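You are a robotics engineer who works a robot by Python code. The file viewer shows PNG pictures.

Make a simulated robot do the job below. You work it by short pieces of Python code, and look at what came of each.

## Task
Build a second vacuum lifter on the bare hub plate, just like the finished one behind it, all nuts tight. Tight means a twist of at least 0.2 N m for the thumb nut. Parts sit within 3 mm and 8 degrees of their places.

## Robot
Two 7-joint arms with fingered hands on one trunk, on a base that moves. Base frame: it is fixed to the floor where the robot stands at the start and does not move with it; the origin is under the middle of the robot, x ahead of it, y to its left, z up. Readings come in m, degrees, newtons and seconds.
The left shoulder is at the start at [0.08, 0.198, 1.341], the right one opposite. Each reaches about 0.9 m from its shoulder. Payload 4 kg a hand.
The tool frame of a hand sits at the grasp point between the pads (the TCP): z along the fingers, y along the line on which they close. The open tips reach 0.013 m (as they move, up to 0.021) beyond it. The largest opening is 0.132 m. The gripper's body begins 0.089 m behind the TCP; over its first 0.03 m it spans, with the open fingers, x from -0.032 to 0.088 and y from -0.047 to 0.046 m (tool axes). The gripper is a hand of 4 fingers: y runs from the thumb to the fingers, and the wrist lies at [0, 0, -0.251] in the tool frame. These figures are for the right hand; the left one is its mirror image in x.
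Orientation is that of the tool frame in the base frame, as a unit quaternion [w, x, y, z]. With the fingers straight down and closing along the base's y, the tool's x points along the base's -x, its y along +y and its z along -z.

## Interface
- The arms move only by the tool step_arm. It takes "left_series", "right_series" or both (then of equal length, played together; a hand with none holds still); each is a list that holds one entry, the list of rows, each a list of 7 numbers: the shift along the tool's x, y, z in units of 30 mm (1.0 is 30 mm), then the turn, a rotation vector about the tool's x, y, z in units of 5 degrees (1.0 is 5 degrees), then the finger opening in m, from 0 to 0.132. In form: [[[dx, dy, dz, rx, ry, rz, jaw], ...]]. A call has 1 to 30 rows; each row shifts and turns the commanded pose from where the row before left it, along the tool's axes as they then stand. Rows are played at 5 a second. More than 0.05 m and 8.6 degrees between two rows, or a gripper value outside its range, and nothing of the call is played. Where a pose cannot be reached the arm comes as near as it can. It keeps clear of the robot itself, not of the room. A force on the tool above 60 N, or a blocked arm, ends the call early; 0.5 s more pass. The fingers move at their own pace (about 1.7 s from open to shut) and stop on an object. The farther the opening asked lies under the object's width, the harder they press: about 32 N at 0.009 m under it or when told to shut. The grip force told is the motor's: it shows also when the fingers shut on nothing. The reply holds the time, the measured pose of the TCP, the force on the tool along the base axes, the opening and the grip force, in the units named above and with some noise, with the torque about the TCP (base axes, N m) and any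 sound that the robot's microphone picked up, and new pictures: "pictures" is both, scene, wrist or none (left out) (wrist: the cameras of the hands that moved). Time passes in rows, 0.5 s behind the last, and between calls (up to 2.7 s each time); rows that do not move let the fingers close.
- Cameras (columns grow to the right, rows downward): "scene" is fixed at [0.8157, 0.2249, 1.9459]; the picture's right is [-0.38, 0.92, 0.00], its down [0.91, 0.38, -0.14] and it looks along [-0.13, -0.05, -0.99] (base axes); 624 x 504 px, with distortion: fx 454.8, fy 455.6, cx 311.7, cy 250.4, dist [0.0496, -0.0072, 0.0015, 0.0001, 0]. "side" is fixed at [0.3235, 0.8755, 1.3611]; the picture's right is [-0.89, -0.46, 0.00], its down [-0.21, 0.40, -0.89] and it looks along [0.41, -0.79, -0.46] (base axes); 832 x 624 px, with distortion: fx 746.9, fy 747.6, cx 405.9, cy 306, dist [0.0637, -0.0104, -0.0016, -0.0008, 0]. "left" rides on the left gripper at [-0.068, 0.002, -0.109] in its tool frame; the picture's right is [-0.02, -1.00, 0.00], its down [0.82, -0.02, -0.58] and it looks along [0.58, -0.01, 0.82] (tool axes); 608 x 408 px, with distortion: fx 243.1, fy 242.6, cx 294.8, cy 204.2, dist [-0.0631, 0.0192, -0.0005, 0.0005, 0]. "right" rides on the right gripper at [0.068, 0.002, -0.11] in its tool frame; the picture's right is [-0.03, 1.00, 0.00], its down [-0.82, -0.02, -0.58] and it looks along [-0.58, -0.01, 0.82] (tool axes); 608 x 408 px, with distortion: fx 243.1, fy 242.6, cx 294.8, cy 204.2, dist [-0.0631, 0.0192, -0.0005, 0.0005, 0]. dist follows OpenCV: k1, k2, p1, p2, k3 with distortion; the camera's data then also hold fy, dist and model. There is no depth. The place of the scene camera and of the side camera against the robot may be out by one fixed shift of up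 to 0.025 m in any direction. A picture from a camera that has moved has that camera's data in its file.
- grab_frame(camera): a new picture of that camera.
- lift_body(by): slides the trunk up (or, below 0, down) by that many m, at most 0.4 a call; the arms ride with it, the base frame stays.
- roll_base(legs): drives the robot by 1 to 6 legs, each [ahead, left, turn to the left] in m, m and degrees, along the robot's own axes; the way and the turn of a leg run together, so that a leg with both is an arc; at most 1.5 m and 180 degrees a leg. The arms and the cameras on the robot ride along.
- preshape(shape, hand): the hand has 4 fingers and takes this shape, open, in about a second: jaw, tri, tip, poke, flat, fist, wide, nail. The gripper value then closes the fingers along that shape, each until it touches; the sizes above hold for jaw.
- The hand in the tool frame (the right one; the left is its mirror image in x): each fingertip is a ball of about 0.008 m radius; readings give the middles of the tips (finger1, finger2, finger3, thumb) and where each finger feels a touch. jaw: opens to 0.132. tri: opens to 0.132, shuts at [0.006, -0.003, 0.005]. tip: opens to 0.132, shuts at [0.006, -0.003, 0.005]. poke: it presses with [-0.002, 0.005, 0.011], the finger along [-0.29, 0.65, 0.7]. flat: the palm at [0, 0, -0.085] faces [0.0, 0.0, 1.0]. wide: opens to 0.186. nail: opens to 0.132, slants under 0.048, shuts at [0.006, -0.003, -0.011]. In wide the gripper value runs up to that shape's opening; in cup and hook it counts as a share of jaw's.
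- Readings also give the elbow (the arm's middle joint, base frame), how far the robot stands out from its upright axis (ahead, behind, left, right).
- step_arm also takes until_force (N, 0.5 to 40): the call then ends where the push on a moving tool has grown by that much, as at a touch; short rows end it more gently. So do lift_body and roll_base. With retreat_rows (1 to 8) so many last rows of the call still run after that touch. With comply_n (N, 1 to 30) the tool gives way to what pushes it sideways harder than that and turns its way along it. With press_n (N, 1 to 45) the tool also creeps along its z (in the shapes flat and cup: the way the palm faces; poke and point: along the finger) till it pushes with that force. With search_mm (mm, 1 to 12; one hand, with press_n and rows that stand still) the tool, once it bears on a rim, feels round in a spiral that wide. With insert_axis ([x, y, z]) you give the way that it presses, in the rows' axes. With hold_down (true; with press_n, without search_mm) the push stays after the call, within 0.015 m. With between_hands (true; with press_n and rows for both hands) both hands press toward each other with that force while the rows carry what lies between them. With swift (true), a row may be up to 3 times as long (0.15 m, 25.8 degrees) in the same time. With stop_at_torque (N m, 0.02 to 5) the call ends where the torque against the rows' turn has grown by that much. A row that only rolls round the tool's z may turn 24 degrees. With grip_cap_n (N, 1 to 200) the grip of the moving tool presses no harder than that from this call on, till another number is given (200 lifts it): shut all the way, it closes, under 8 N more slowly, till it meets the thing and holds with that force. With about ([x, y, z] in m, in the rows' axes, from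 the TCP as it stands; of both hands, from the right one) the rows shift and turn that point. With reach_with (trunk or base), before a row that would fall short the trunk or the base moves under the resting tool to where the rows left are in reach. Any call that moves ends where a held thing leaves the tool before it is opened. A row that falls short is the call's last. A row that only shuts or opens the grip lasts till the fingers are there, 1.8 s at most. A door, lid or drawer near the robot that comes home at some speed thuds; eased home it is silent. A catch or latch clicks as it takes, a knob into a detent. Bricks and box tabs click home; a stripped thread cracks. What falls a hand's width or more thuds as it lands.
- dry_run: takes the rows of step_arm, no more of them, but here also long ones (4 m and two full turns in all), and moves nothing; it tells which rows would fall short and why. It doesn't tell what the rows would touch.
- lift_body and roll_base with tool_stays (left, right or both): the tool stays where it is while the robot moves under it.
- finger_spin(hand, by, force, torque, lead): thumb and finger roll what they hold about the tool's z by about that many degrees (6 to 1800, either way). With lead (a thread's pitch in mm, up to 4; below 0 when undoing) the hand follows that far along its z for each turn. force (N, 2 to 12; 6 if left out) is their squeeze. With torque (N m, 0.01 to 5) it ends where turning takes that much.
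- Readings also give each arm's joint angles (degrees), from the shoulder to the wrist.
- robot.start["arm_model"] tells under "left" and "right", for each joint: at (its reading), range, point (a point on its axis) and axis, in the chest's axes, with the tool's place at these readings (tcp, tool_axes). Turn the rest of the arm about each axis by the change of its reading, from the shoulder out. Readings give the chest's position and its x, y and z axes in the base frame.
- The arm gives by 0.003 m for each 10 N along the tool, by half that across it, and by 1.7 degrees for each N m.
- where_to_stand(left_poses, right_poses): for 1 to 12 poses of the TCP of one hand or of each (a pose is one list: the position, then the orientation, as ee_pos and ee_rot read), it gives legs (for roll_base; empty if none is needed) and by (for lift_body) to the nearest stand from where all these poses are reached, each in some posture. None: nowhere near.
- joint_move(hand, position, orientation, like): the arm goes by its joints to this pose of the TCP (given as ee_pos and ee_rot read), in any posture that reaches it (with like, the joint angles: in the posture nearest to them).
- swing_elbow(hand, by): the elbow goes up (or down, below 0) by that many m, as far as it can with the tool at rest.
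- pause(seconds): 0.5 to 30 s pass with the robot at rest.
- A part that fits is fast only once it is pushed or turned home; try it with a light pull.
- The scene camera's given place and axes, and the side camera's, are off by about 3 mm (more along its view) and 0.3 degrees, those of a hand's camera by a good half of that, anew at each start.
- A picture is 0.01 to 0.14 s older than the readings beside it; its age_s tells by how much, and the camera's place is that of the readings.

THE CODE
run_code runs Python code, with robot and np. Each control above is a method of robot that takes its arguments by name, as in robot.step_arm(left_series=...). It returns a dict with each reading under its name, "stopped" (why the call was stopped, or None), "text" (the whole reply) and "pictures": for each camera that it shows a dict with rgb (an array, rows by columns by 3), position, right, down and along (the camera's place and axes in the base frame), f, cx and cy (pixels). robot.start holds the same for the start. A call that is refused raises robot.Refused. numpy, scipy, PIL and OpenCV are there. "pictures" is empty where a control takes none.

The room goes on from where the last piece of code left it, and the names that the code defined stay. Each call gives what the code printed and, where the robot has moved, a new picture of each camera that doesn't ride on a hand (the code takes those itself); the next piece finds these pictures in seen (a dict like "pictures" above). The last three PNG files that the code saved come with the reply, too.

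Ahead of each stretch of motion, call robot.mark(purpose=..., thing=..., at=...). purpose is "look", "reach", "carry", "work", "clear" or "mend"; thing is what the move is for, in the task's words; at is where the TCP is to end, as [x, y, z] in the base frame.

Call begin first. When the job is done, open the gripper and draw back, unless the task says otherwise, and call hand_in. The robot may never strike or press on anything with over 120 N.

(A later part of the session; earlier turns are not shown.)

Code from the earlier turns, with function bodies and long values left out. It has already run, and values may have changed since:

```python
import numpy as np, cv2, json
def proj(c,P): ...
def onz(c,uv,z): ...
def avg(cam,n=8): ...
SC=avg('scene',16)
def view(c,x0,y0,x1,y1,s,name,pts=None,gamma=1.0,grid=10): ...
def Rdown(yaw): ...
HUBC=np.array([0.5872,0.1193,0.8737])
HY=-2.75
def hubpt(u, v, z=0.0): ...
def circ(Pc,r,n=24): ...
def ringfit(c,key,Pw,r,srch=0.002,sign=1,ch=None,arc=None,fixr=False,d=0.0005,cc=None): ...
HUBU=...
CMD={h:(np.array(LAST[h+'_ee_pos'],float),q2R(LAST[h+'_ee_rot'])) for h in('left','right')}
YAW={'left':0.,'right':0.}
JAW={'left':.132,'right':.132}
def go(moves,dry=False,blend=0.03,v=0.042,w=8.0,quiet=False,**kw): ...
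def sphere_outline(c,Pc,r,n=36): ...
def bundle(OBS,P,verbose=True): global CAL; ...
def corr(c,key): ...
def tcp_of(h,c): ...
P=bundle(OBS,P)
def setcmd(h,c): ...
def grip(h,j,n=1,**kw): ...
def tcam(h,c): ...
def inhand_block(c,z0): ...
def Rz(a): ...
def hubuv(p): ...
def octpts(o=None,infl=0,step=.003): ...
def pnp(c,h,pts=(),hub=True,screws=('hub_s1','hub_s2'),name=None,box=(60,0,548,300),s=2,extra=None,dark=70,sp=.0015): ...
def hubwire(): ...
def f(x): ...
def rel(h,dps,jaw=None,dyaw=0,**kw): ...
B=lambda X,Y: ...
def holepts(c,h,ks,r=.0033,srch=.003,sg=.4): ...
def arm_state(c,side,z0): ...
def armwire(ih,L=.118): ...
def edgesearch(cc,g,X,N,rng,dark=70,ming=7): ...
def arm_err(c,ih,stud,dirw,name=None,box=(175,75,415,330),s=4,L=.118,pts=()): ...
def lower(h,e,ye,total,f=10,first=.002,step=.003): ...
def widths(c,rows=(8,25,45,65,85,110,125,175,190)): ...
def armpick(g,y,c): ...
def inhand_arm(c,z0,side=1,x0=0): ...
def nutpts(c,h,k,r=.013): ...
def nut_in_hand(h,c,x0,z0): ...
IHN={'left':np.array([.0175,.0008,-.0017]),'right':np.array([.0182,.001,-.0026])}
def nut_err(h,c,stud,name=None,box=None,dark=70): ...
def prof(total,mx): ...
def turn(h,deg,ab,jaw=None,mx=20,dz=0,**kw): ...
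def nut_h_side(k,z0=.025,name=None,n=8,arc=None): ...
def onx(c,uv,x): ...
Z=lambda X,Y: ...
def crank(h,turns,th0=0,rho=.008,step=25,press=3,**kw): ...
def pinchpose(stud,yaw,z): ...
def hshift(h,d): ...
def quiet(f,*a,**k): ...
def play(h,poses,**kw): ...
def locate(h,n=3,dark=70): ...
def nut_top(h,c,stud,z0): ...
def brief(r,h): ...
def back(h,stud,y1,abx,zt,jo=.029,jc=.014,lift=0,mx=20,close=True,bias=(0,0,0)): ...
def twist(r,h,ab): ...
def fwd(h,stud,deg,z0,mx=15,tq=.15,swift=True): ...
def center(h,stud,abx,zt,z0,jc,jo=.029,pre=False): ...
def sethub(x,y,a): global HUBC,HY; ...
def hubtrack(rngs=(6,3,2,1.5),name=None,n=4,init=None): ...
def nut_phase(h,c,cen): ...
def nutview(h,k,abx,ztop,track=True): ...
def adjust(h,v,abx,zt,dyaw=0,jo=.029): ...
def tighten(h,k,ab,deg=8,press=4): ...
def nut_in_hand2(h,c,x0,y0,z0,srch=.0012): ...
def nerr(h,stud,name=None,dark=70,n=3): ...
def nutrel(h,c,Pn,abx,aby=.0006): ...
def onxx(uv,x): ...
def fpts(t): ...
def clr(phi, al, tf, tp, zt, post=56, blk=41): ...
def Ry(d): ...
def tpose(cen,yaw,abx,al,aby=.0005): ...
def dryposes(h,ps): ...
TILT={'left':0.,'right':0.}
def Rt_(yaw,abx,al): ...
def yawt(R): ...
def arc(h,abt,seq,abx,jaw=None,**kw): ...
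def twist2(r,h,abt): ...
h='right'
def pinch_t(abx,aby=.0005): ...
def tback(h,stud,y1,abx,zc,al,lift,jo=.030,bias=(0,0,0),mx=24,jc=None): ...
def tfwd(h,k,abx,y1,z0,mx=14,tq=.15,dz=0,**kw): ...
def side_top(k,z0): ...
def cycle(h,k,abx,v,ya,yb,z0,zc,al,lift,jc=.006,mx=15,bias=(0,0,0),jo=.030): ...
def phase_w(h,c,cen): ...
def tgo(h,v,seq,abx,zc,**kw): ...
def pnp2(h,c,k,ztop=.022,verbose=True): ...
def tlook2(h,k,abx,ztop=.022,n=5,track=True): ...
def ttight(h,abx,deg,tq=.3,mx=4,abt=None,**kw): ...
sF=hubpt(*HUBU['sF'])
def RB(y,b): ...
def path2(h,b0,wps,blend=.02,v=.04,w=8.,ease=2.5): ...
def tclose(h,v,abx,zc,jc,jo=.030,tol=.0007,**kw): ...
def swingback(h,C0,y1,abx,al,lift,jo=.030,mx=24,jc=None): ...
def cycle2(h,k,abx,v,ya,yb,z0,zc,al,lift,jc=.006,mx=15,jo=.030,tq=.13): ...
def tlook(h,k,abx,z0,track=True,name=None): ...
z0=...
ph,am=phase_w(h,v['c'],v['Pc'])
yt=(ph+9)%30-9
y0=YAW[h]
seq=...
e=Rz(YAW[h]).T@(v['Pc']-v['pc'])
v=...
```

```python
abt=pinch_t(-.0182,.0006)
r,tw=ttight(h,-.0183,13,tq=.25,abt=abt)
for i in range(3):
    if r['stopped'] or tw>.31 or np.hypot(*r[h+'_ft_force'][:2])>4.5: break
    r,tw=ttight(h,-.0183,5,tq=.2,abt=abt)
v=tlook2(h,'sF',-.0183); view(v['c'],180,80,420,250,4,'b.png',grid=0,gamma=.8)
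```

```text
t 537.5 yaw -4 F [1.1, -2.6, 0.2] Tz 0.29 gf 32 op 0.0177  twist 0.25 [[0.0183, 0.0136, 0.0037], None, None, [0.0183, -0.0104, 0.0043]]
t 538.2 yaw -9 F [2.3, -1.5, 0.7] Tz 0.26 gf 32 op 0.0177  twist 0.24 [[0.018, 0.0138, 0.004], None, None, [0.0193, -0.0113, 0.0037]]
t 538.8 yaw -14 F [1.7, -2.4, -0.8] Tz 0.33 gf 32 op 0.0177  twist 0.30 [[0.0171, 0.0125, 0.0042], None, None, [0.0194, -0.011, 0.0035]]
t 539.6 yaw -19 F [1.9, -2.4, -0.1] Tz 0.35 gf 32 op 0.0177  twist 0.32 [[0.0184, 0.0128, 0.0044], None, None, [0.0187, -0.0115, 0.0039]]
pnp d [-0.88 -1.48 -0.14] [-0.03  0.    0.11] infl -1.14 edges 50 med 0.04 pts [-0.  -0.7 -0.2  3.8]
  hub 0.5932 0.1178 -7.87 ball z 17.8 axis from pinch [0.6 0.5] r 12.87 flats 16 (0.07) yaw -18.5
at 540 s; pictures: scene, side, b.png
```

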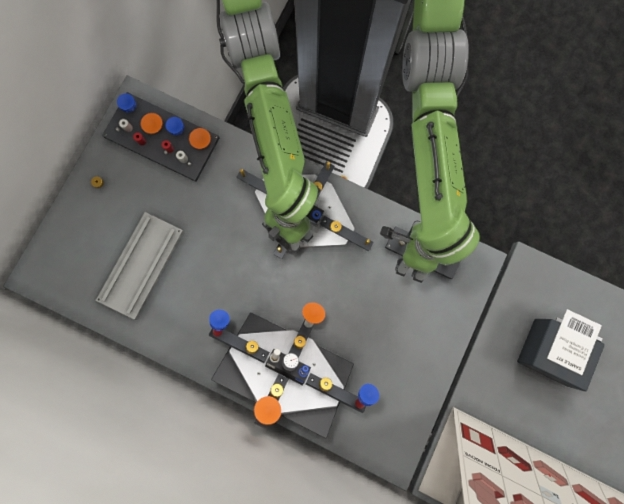

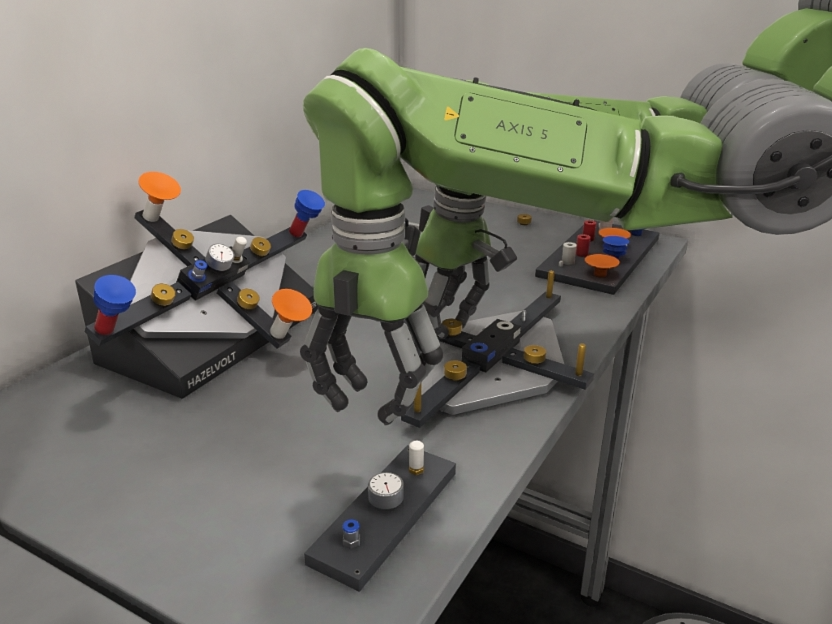

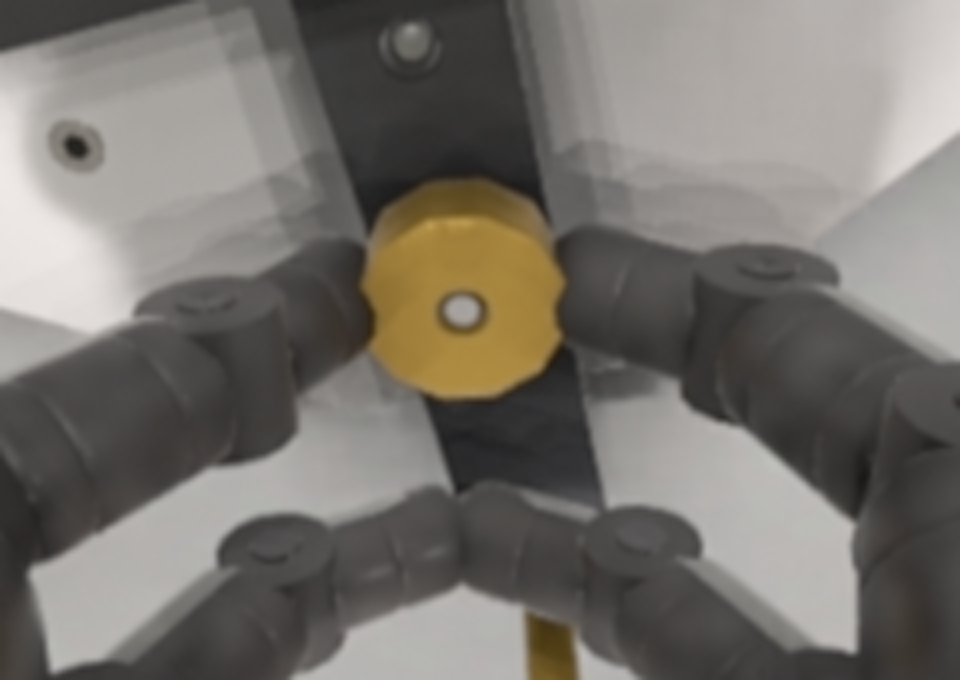

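```python
for uv in [(128,77),(5,288)]: print(np.round(onz(corr(SC,'scene'),uv,.862),3))
def clrL(phi,al,tf,tp,zt):
    X=[];Rr=[]
    for x,t in ((0,tp),(36,tf)):
        q,r=fpts(t)
        for s in(1,-1): X.append(np.c_[np.full(len(q),x),s*q[:,0],q[:,1]+5]); Rr.append(r)
    X=np.vstack(X);Rr=np.concatenate(Rr); a=np.radians(al)
    X=X@np.array([[np.cos(a),0,-np.sin(a)],[0,1,0],[np.sin(a),0,np.cos(a)]]).T; X=X@Rz(phi).T+[0,0,zt-5]
    dp=np.hypot(np.clip(np.hypot(X[:,0]-78.7,X[:,1])-3,0,None),np.clip(X[:,2]-49,0,None))-Rr
    db=np.linalg.norm(np.c_[np.clip(X[:,0]+41,0,None),np.clip(np.abs(X[:,1])-17,0,None),np.clip(X[:,2]-23.5,0,None)],axis=1)-Rr
    return min(dp.min(),db.min())
ph=np.arange(0,181,10)
for al,tf,tp,zt in ((0,6,17.5,26),(0,23,23,27),(6,23,23,27)):
    print('al%2d t%4.1f z%2.0f'%(al,tf,zt),' '.join('%4.0f'%clrL(p,al,tf,tp,zt) for p in ph))
sR=hubpt(*HUBU['sR']); n1=np.array([.7198,-.3604,.874]); t1=n1-Rz(150)@np.array([.0183,.0005,0])
L=[tpose(sF+[0,0,.07],-10,-.0183,4),(np.r_[t1[:2],.96],Rdown(70)),(np.r_[t1[:2],.96],Rdown(150)),(np.r_[t1[:2],.876],Rdown(150)),(np.r_[t1[:2],.96],Rdown(150)),tpose(sR+[0,0,.08],192,.0183,0)]
print(dryposes(h,L+[tpose(sR+[0,0,.022],y,.0183,0) for y in np.linspace(192,-30,12)]))
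```

```text
[ 0.451 -0.412  0.862]
[ 1.024 -0.444  0.862]
al 0 t 6.0 z26   32   29   25   21   16   12   10    8    7    7    7    8    5    1   -1   -3   -4   -4   -3
al 0 t23.0 z27   33   29   25   20   13   10    7    5    4    4    4    0   -6   -8   -8   -8   -8   -6   -0
al 6 t23.0 z27   33   29   24   19   14    9    6    5    4    3    4    2   -3   -6   -6   -6   -6   -5    0
every row is in reach
at 540 s; pictures: scene, side
```

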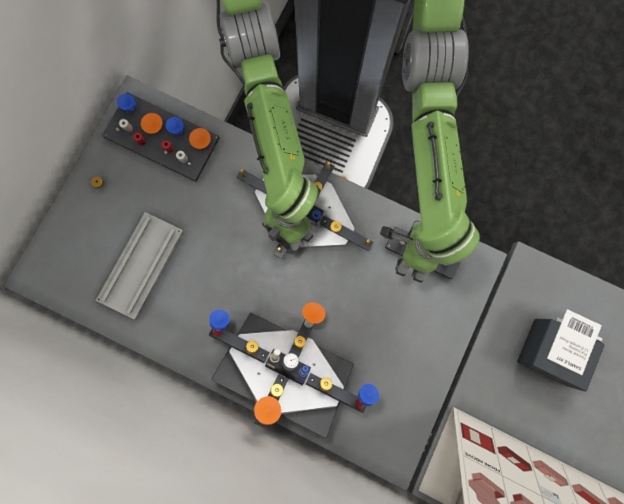

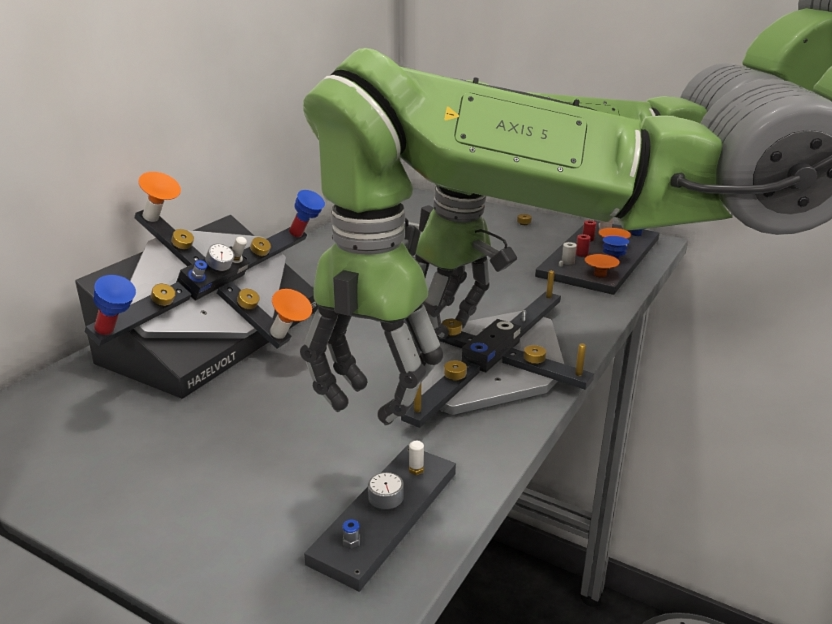

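```python
sc=avg('scene',4); cs=corr(SC,'scene')
L=[np.array([x,y,z]) for y,z in ((-.46,0),) for x in np.linspace(-.1,.45,23)]
view(sc,190,0,320,130,7,'a.png',pts=proj(cs,L),gamma=.6,grid=10)
for uv in [(232,115),(260,70),(292,20)]: print(np.round(onz(cs,uv,0),3))
```

```text
[ 0.139 -0.431  0.   ]
[-0.103 -0.4    0.   ]
[-0.38  -0.361  0.   ]
at 540 s; pictures: a.png
```

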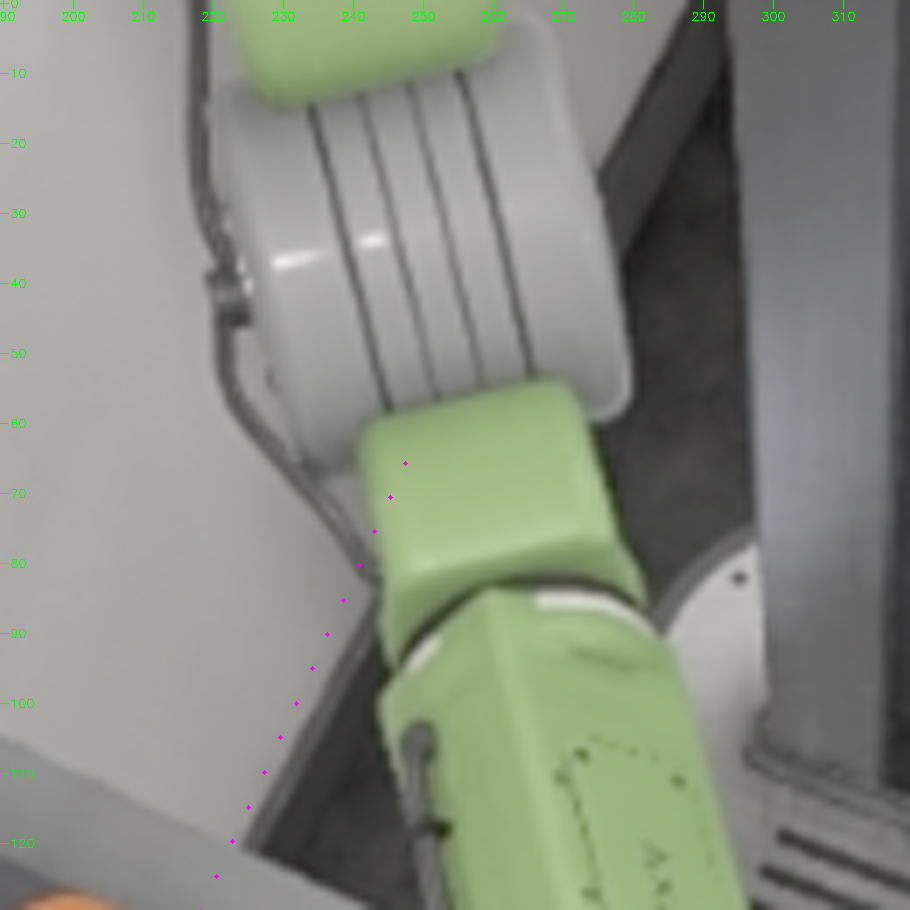

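```python
robot.mark(purpose='clear',thing='thumb nut on the far arm',at=[float(x) for x in CMD[h][0]+[0,0,.06]])
r=robot.step_arm(right_series=[[[0,0,0,0,0,0,.030]]]); JAW[h]=.030; print(brief(r,h))
CMD[h]=(np.array(r[h+'_ee_pos']),Rt_(YAW[h],-.0183,8))
ps=path2(h,-8,[(CMD[h][0]+[0,0,.068],YAW[h]+12,-6,.030),(np.r_[t1[:2],.955],140,0,.036),(np.r_[t1[:2],.905],150,0,.036)],blend=.03,w=8.4)
print(len(ps)); robot.mark(purpose='reach',thing='thumb nut for the right arm',at=[float(t1[0]),float(t1[1]),.876])
r=play(h,ps); YAW[h]=150; TILT[h]=0; print(brief(r,h),r[h+'_joint angles'],np.array(r[h+'_ee_pos'])-ps[-1][0])
P['nut1']=n1; c=avg(h,4); d=nutrel(h,c,P['nut1'],.0182)
view(c,100,0,500,330,2.5,'a.png',pts=proj(corr(c,h),[P['nut1']]),grid=50,gamma=.8)
```

```text
t 540.9 yaw -19 F [0.4, -0.8, 0.9] Tz 0.00 gf 0 op 0.0307 
23
t 546.7 yaw 150 F [-0.1, 0.1, 0.3] Tz 0.04 gf 0 op 0.0362  [21.0, 22.1, 35.1, 31.3, 145.7, 107.5, -115.5] [0.0024 0.0015 0.0003]
nut from pinch mm [ -2.47  -1.28 -30.74] r 3.30 q 6.2
at 547 s; pictures: scene, side, a.png
```

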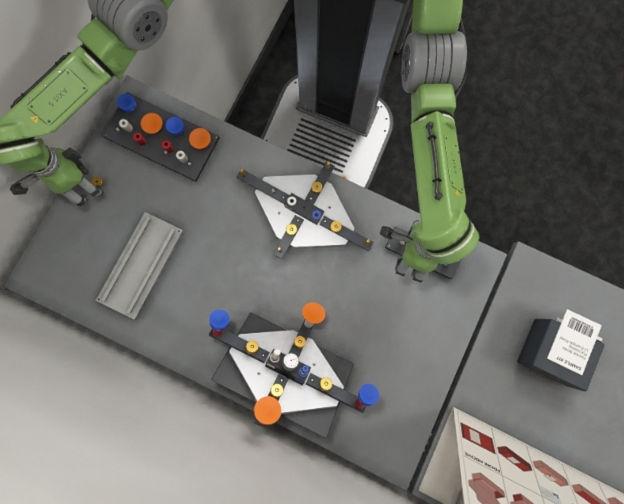

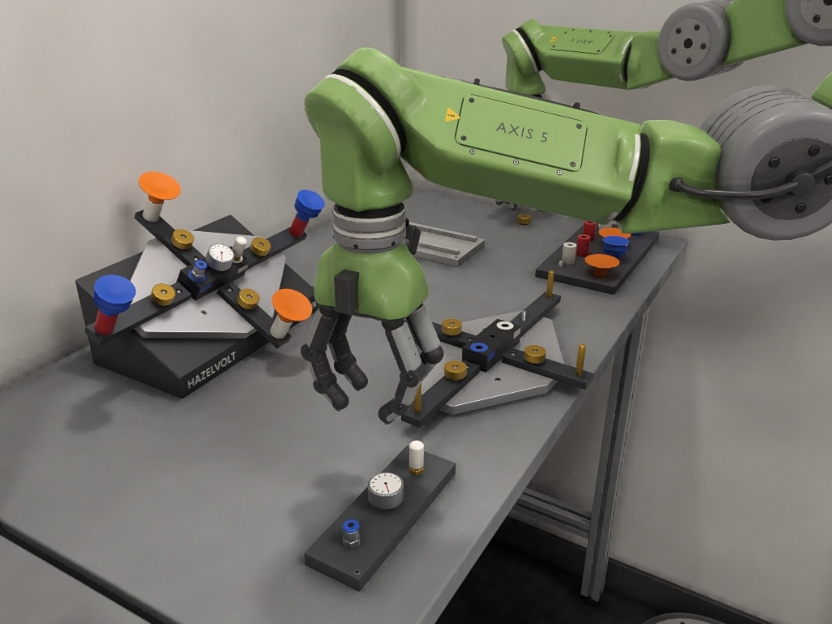

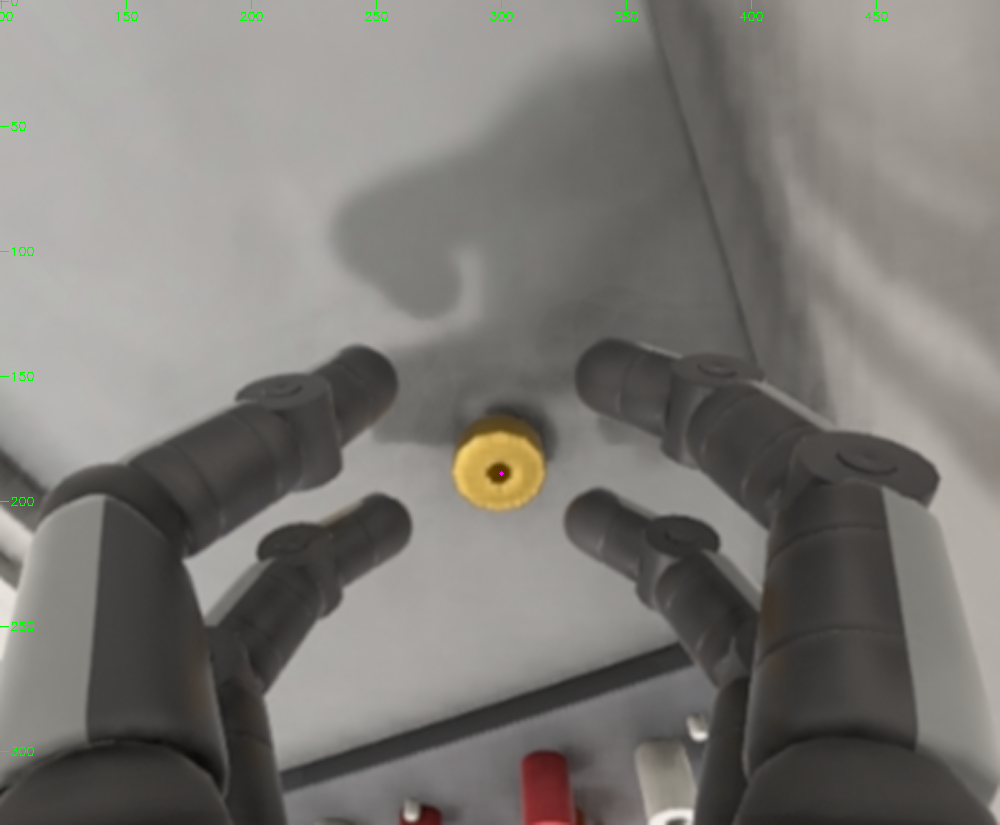

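```python
d*=.75
rel(h,[[d[0]*.5,d[1]*.5,-.006],[d[0]*.5,d[1]*.5,-.010],[0,0,-.006]],jaw=[.035,.033,.032])
c=avg(h,3); d=nutrel(h,c,P['nut1'],.0182)
if np.hypot(*d[:2])<.002:
    r=rel(h,[[d[0]*.8,d[1]*.8,-.003]]+[[0,0,-.002]]*4,until_force=2)
    c=avg(h,3); d=nutrel(h,c,P['nut1'],.0182)
    if r['stopped'] and np.hypot(*d[:2])<.0012:
        r=rel(h,[[0,0,.0004]],jaw=0.0,grip_cap_n=14)
        c=avg(h,3); nut_in_hand2(h,c,.0185,.0003,-.002)
view(c,150,60,460,300,3,'a.png',grid=50,gamma=.8)
```

```text
t 547.8 stopped None
  right [ 0.7355 -0.3697  0.8816] yaw 150.20 tilt [-0.19  0.17] F [-0.4, 0.0, -0.6] T [0.02, 0.0, 0.0] op 0.0324 gf 0.0 q [21.3, 23.4, 31.6, 31.2, 147.3, 104.3, -114.2]
  >> right joints allow a turn about the tool's z of: [290.0, -60.0] | stops so far: 1
nut from pinch mm [ 0.44  0.27 -7.13] r 3.31 q 6.6
t 549.1 stopped stopped in row 4 (right hand): the force on the tool changed by as much as was asked; the commanded pose now lies on the row's line, as far along as the tool got
  right [ 0.7373 -0.3682  0.8738] yaw 150.09 tilt [-0.19  0.17] F [0.2, 0.1, 0.8] T [0.02, 0.01, 0.03] op 0.0322 gf 0.1 q [21.2, 24.4, 30.0, 30.7, 148.0, 102.8, -113.4]
  >> right joints allow a turn about the tool's z of: [290.0, -60.0] | stops so far: 1 | stopped in row 4 (right hand): the force on the tool changed by as much as was asked; the commanded pose now lies on the row's line, as far along as the tool got
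nut from pinch mm [-1.32  0.08 -1.2 ] r 3.33 q 6.5
at 549 s; pictures: scene, side, a.png
```

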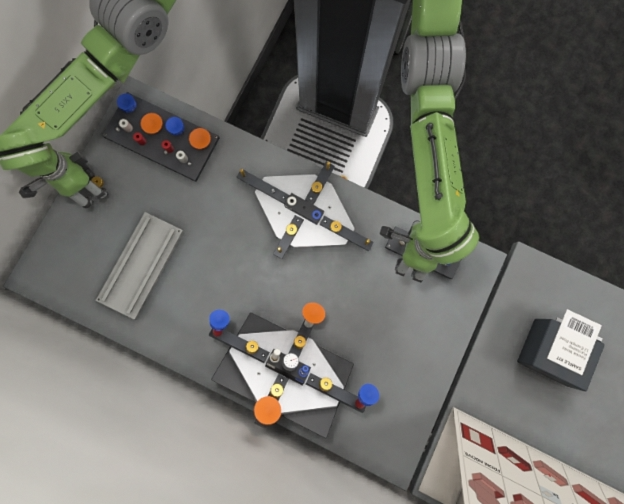

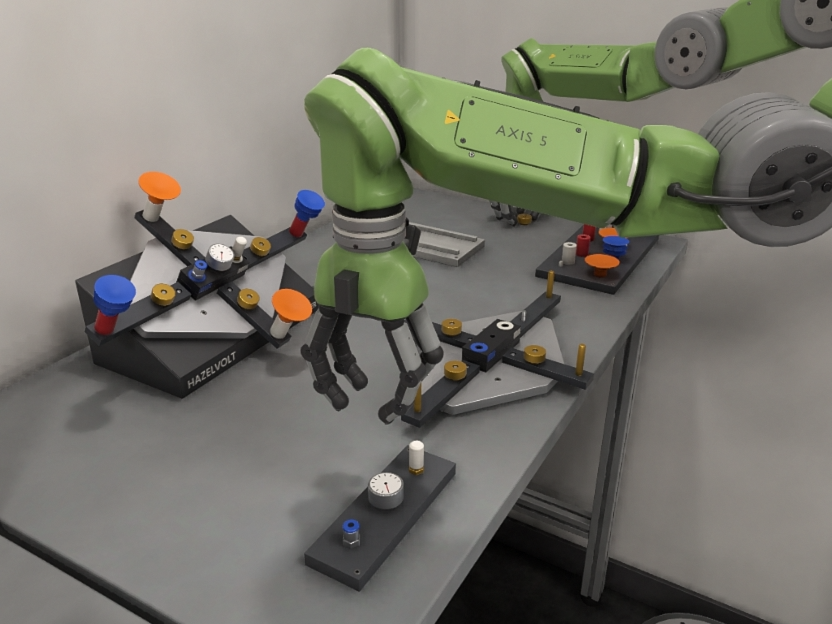

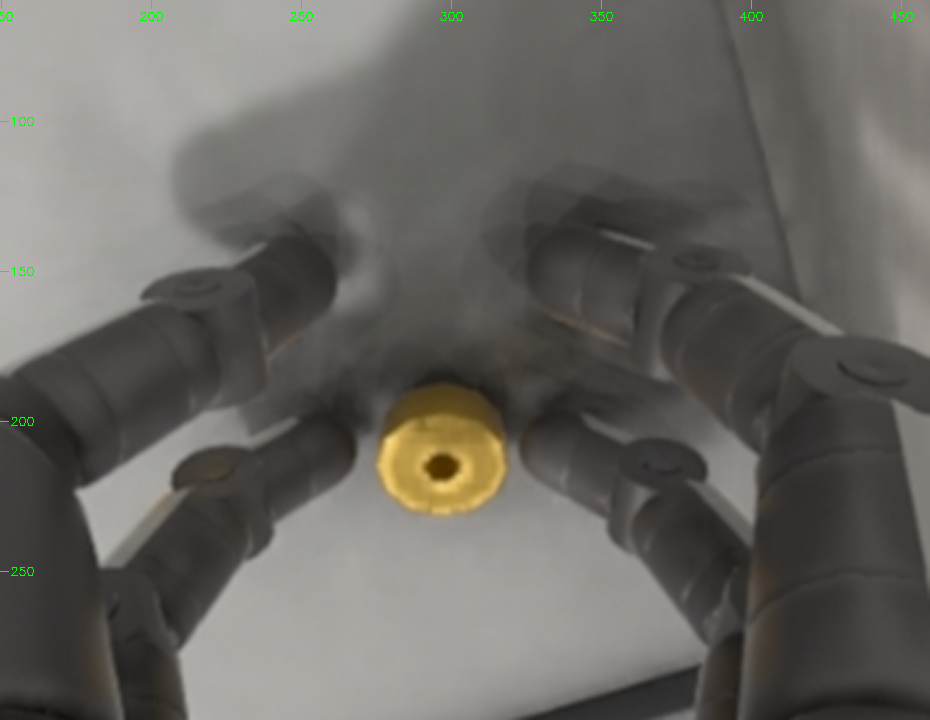

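```python
r=rel(h,[[d[0]*1.1,d[1]-.0002,.0006],[0,0,0]],jaw=[.032,0.0],grip_cap_n=14)
c=avg(h,3); a,b=nut_in_hand2(h,c,.0185,.0003,-.0022)
view(c,150,60,460,300,3,'a.png',grid=50,gamma=.8)
print(r[h+'_fingertips'])
```

```text
t 554.4 stopped None
  right [ 0.7345 -0.3676  0.8751] yaw 150.09 tilt [-0.08  0.14] F [-0.2, 0.3, -0.9] T [-0.01, 0.0, -0.01] op 0.0062 gf 14.1 q [21.3, 23.6, 30.6, 31.1, 147.8, 103.2, -113.7]
  >> right_touch: [-, [-0.019, 0.0128, 0.0047], [-0.0182, -0.0108, 0.005], -] | right joints allow a turn about the tool's z of: [290.0, -60.0] | stops so far: 1
right hole [18.73  1.1  -2.2 ] 3.36 6.4 outer [18.78  1.1  -2.2 ] 12.33 3.7
[[0.0188, 0.0056, 0.0038], [-0.0179, 0.0183, 0.0051], [-0.0187, -0.0157, 0.0052], [0.018, -0.0052, 0.0036]]
at 555 s; pictures: scene, side, a.png
```

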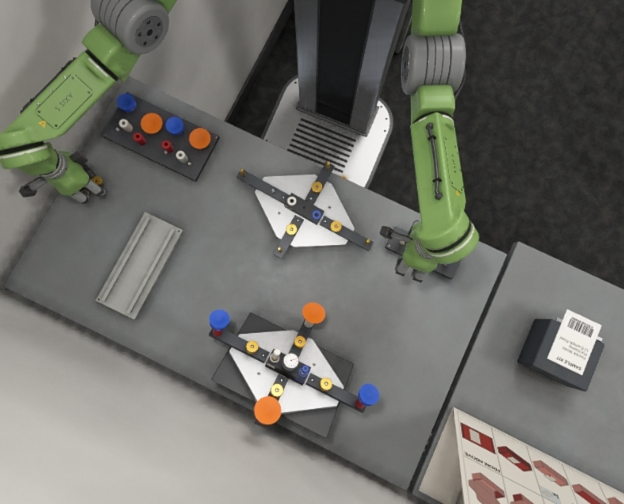

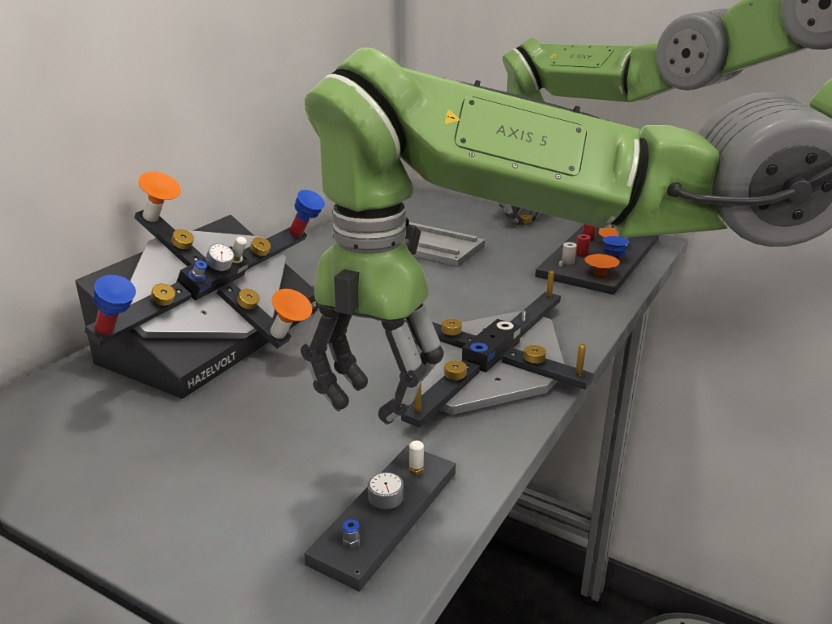

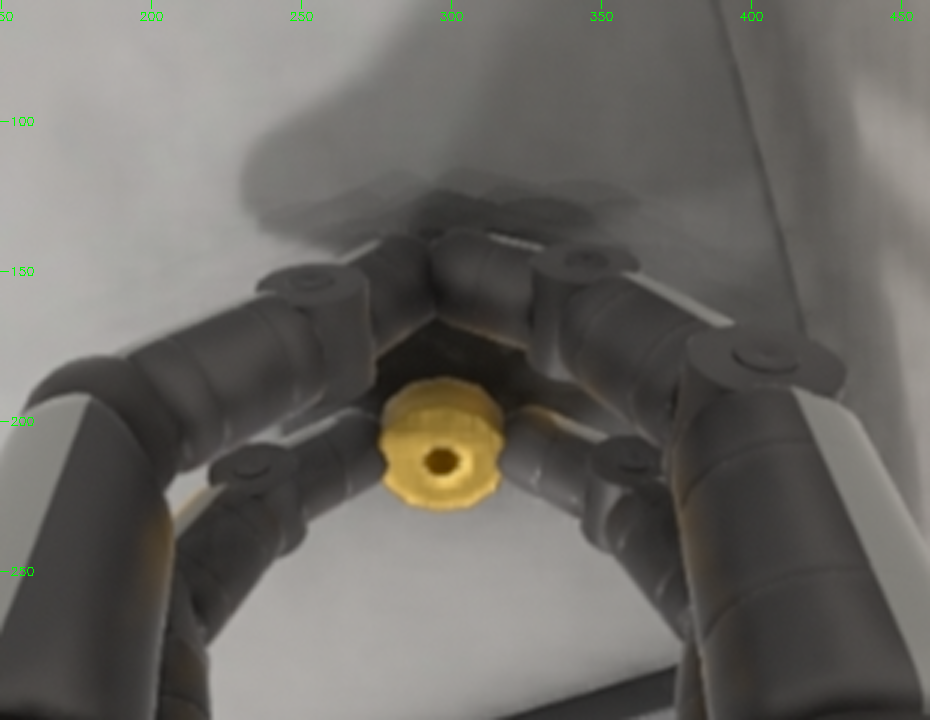

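```python
IHN[h]=np.array([.0187,.0011,-.0022]); hubtrack((2,1.5)); sR=hubpt(*HUBU['sR']); yp=187; tR=sR-Rz(yp)@IHN[h]
W=[(CMD[h][0]+[0,0,.085],153,0),(np.r_[tR[:2],.96],yp,0),(np.r_[tR[:2],sR[2]+.0022+.041],yp,0)]
robot.mark(purpose='carry',thing='thumb nut for the right arm',at=[float(tR[0]),float(tR[1]),.903])
r=go({h:W})
c=avg(h,4); a,b=nut_in_hand2(h,c,*IHN[h])
E=pnp(c,h,name='a.png',box=(0,0,608,408),s=1.7,extra=[sR+[0,0,.022]])
e,_=nerr(h,sR)
```

```text
hub [ 0.5934  0.1178 -7.7993] moved [ 0.13 -0.06  0.07] edges [164, 85] med 0.08
t 561.4 stopped None
  right [0.5978 0.0365 0.9216] yaw -173.00 tilt [-0.12  0.11] F [-0.2, 0.1, -0.9] T [0.02, -0.01, -0.02] op 0.0062 gf 14.0 q [-31.1, -12.9, 57.6, 56.9, 135.2, 126.8, -110.8]
  >> right_touch: [-, [-0.0189, 0.0127, 0.005], [-0.0182, -0.0106, 0.005], -] | right joints allow a turn about the tool's z of: [290.0, -70.0] | stops so far: 1
  err mm [-2.4 -0.1  4.1] rows 16
right hole [18.35  0.82 -2.2 ] 3.48 6.0 outer [18.51  0.85 -2.2 ] 12.15 3.9
pnp d [ 0.53 -1.1   0.94] [-0.   -0.02  0.  ] infl 0.01 edges 68 med 0.03 pts [0.4 0.1]
tcp [0.5991 0.0351 0.9235] yaw -173.1 err mm [-1.17 -1.53 47.04]
at 562 s; pictures: scene, side, a.png
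```

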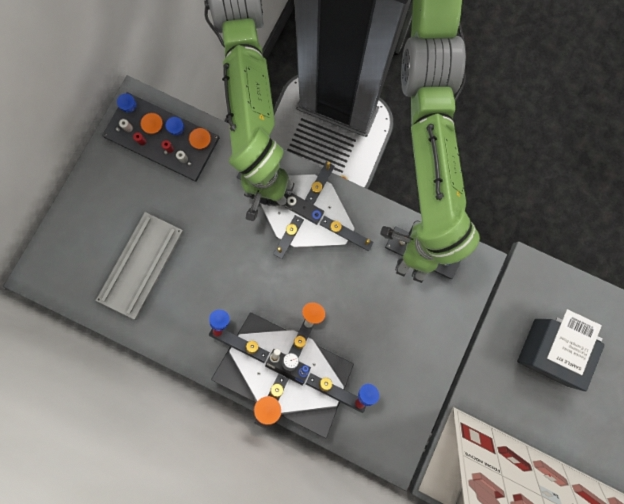

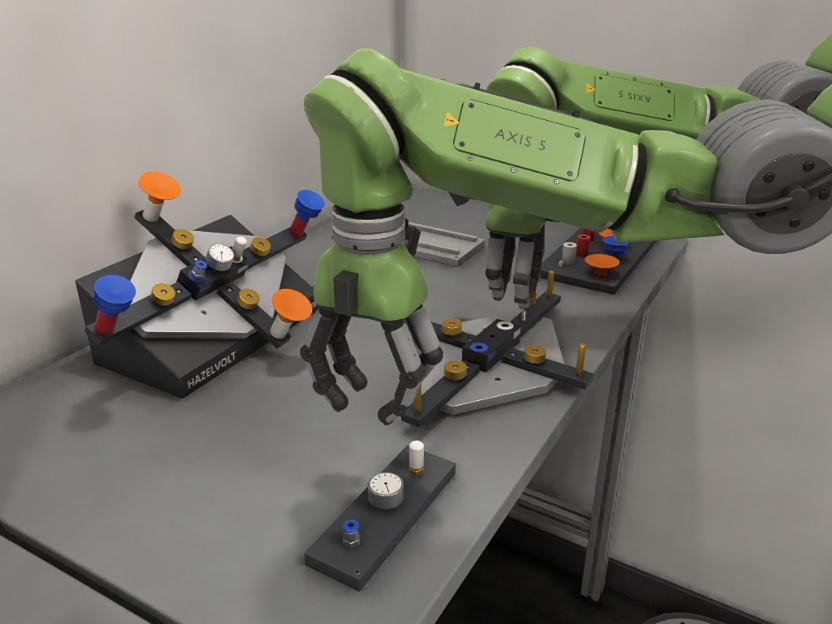

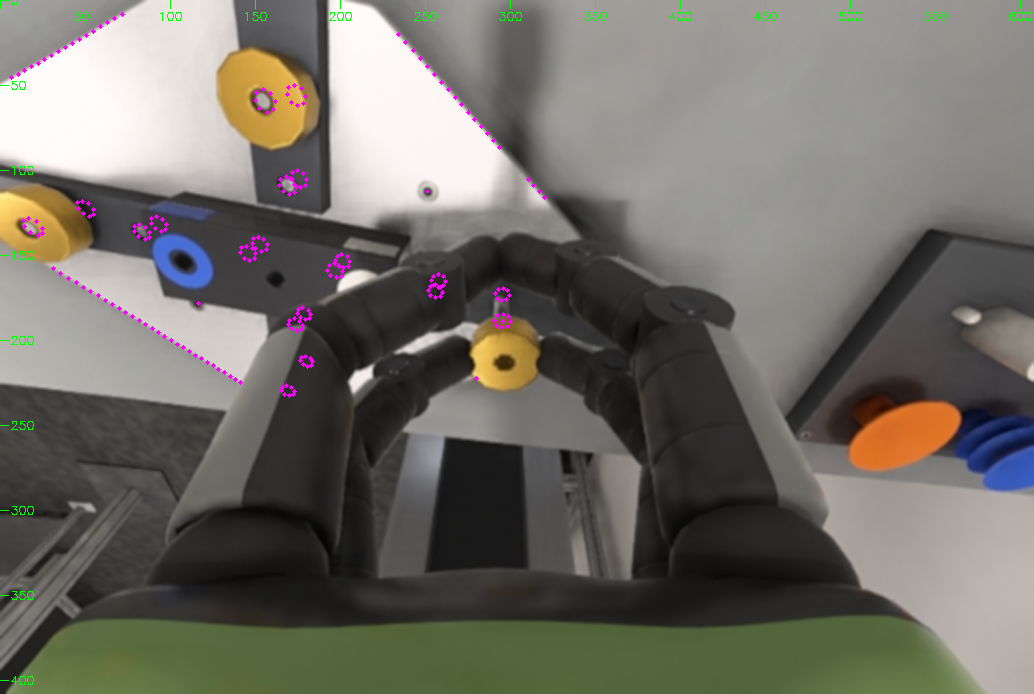

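```python
IHN[h]=np.array([.0188,.0009,-.0027]); e,c=nerr(h,sR)
rel(h,[[-e[0]*.45,-e[1]*.45,-.004],[-e[0]*.35,-e[1]*.35,-.004],[0,0,-.002]])
e,c=nerr(h,sR)
if np.hypot(*e[:2])<.0013 and e[2]>.0348:
    r=lower(h,e*.85,0,e[2]-.024,f=2.5,first=.001,step=.002)
    e,c=nerr(h,sR)
view(c,150,60,460,300,3,'a.png',grid=50,gamma=.8)
```

```text
tcp [0.599  0.0352 0.9233] yaw -173.0 err mm [-1.39 -1.26 46.3 ]
t 565.8 stopped None
  right [0.5978 0.0364 0.9111] yaw -173.00 tilt [-0.12  0.11] F [0.0, 0.3, 0.2] T [0.04, 0.0, 0.01] op 0.0062 gf 14.1 q [-31.1, -12.1, 55.7, 56.6, 136.5, 124.7, -109.6]
  >> right_touch: [-, [-0.0187, 0.013, 0.0045], [-0.0181, -0.0108, 0.0051], -] | right joints allow a turn about the tool's z of: [290.0, -70.0] | stops so far: 1
tcp [0.5995 0.0356 0.9134] yaw -173.2 err mm [-0.87 -0.75 36.44]
t 568.3 stopped stopped in row 8 (right hand): the force on the tool changed by as much as was asked; the commanded pose now lies on the row's line, as far along as the tool got
  right [0.5998 0.0371 0.9029] yaw -173.00 tilt [-0.12  0.11] F [-1.5, 0.8, -0.7] T [0.01, -0.01, -0.01] op 0.0061 gf 14.2 q [-31.1, -11.3, 54.1, 56.3, 137.6, 122.9, -108.5]
  >> right_touch: [-, [-0.0181, 0.0129, 0.0047], [-0.0174, -0.0112, 0.0046], -] | right joints allow a turn about the tool's z of: [290.0, -70.0] | stops so far: 1 | stopped in row 8 (right hand): the force on the tool changed by as much as was asked; the commanded pose now lies on the row's line, as far along as the tool got
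  went down mm 8.2
tcp [0.6    0.0367 0.9045] yaw -173.1 err mm [-0.34  0.28 27.63]
at 568 s; pictures: scene, side, a.png
```

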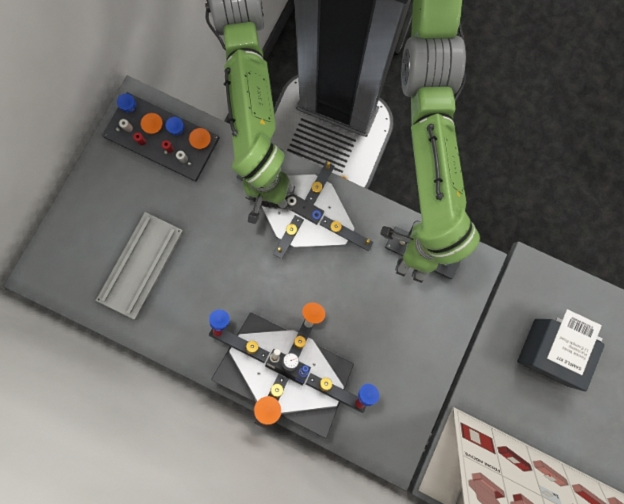

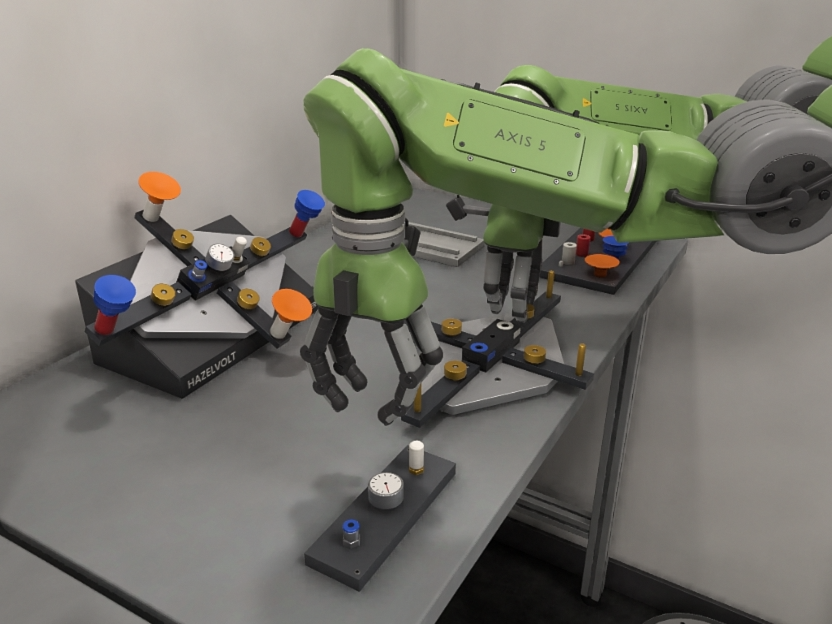

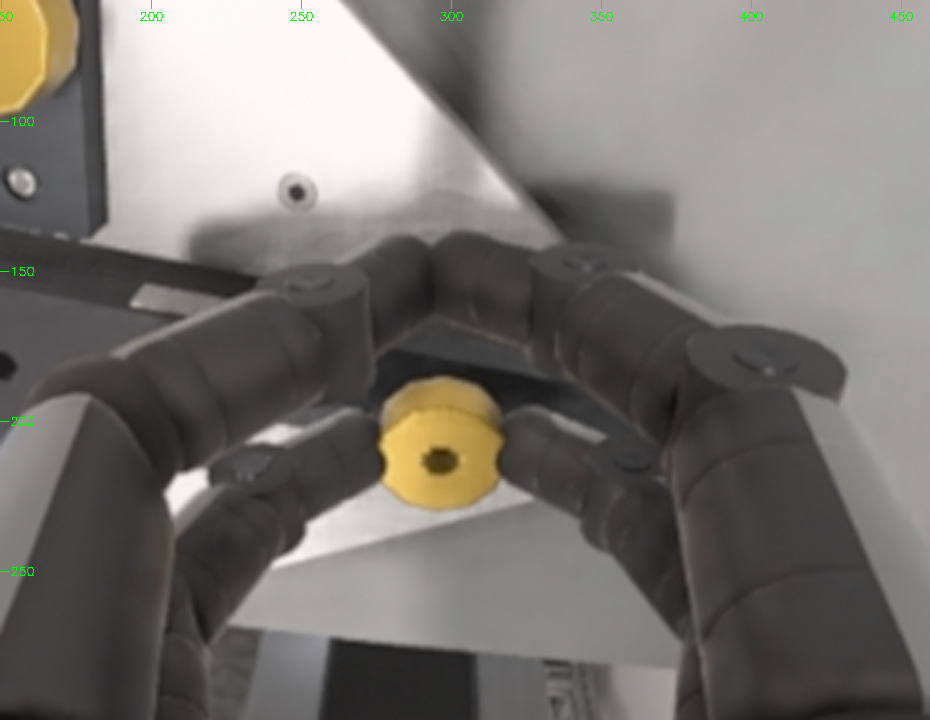

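```python
robot.mark(purpose='work',thing='thumb nut on the right arm',at=[float(x) for x in tpose(sR+[0,0,.023],-22,.0183,0)[0]])
TILT[h]=0.; YAW[h]=187.
r,abt=tfwd(h,'sR',.0185,-22,.027,mx=8.4,press_n=2); print(r.get(h+'_touch'),r.get(h+'_joint angles'))
v=tlook(h,'sR',.0183,.0265)
if not r['stopped']:
    r=tback(h,v['stud'],186,.0183,.0232,0,0,jo=.031)
    v=tlook(h,'sR',.0183,.0265); z0=.0264
    for i in range(2):
        v2=cycle2(h,'sR',.0183,v,186,-22,z0,.0232,0,0,jo=.031,mx=16)
        if v2 is None: break
        v=v2; z0-=.00058
view(v['c'],180,110,420,280,4,'a.png',grid=0,gamma=.8)
```

```text
fwd: ball z 25.3 top 28.4 e [0.4 0.5] | t 575.0 yaw -22 F [1.6, 2.2, 1.4] Tz 0.09 gf 14 op 0.0061  twist 0.04
[None, [-0.0189, 0.0133, 0.0052], [-0.0182, -0.0106, 0.0054], None] [-34.2, -5.3, 28.1, 84.4, 128.7, 136.5, 94.6]
  hub 0.5933 0.1177 -7.83 | ball z 23.5 nut top 26.9 | axis from pinch: hub [0.1 0.6] outer [0.4 1. ] hole [1. 1.](q5.2)
back t 580.4 yaw -173 F [0.6, -0.4, -0.4] Tz 0.01 gf 0 op 0.0321 
  hub 0.5933 0.1177 -7.90 | ball z 22.1 nut top 27.4 | axis from pinch: hub [-2.2  0.8] outer [-1.5  0.6] hole [-1.4  0.4](q5.6)
  close [ 1.9 -0.5  1.1] moved t 585.8 yaw -174 F [-1.0, -0.3, -2.0] Tz 0.07 gf 14 op 0.0194 
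  fwd: ball z 23.1 top 27.6 e [ 0.5 -0.6] | t 589.6 yaw -22 F [1.2, 1.2, -2.5] Tz 0.06 gf 14 op 0.0193  twist 0.03
back t 593.8 yaw -174 F [0.5, -0.1, 0.9] Tz -0.01 gf 0 op 0.0299 
  hub 0.5933 0.1177 -7.90 | ball z 23.3 nut top 26.9 | axis from pinch: hub [ 0.4 -0.4] outer [ 1.2 -0.8] hole [ 1.1 -0.9](q5.4)
  close [-0.9  0.5 -0.1] moved t 599.5 yaw -174 F [-0.6, -0.4, -2.0] Tz -0.03 gf 14 op 0.0175 
  fwd: ball z 23.1 top 27.1 e [ 0.5 -0.2] | t 603.3 yaw -22 F [3.3, 1.7, -3.0] Tz 0.05 gf 14 op 0.0176  twist -0.00
back t 607.0 yaw -174 F [-0.5, 0.6, -0.1] Tz -0.03 gf 0 op 0.0311 
  hub 0.5933 0.1177 -7.89 | ball z 24.1 nut top 26.4 | axis from pinch: hub [-0.  1.] outer [0.7 0.8] hole [0.7 0.7](q4.8)
at 607 s; pictures: scene, side, a.png
```

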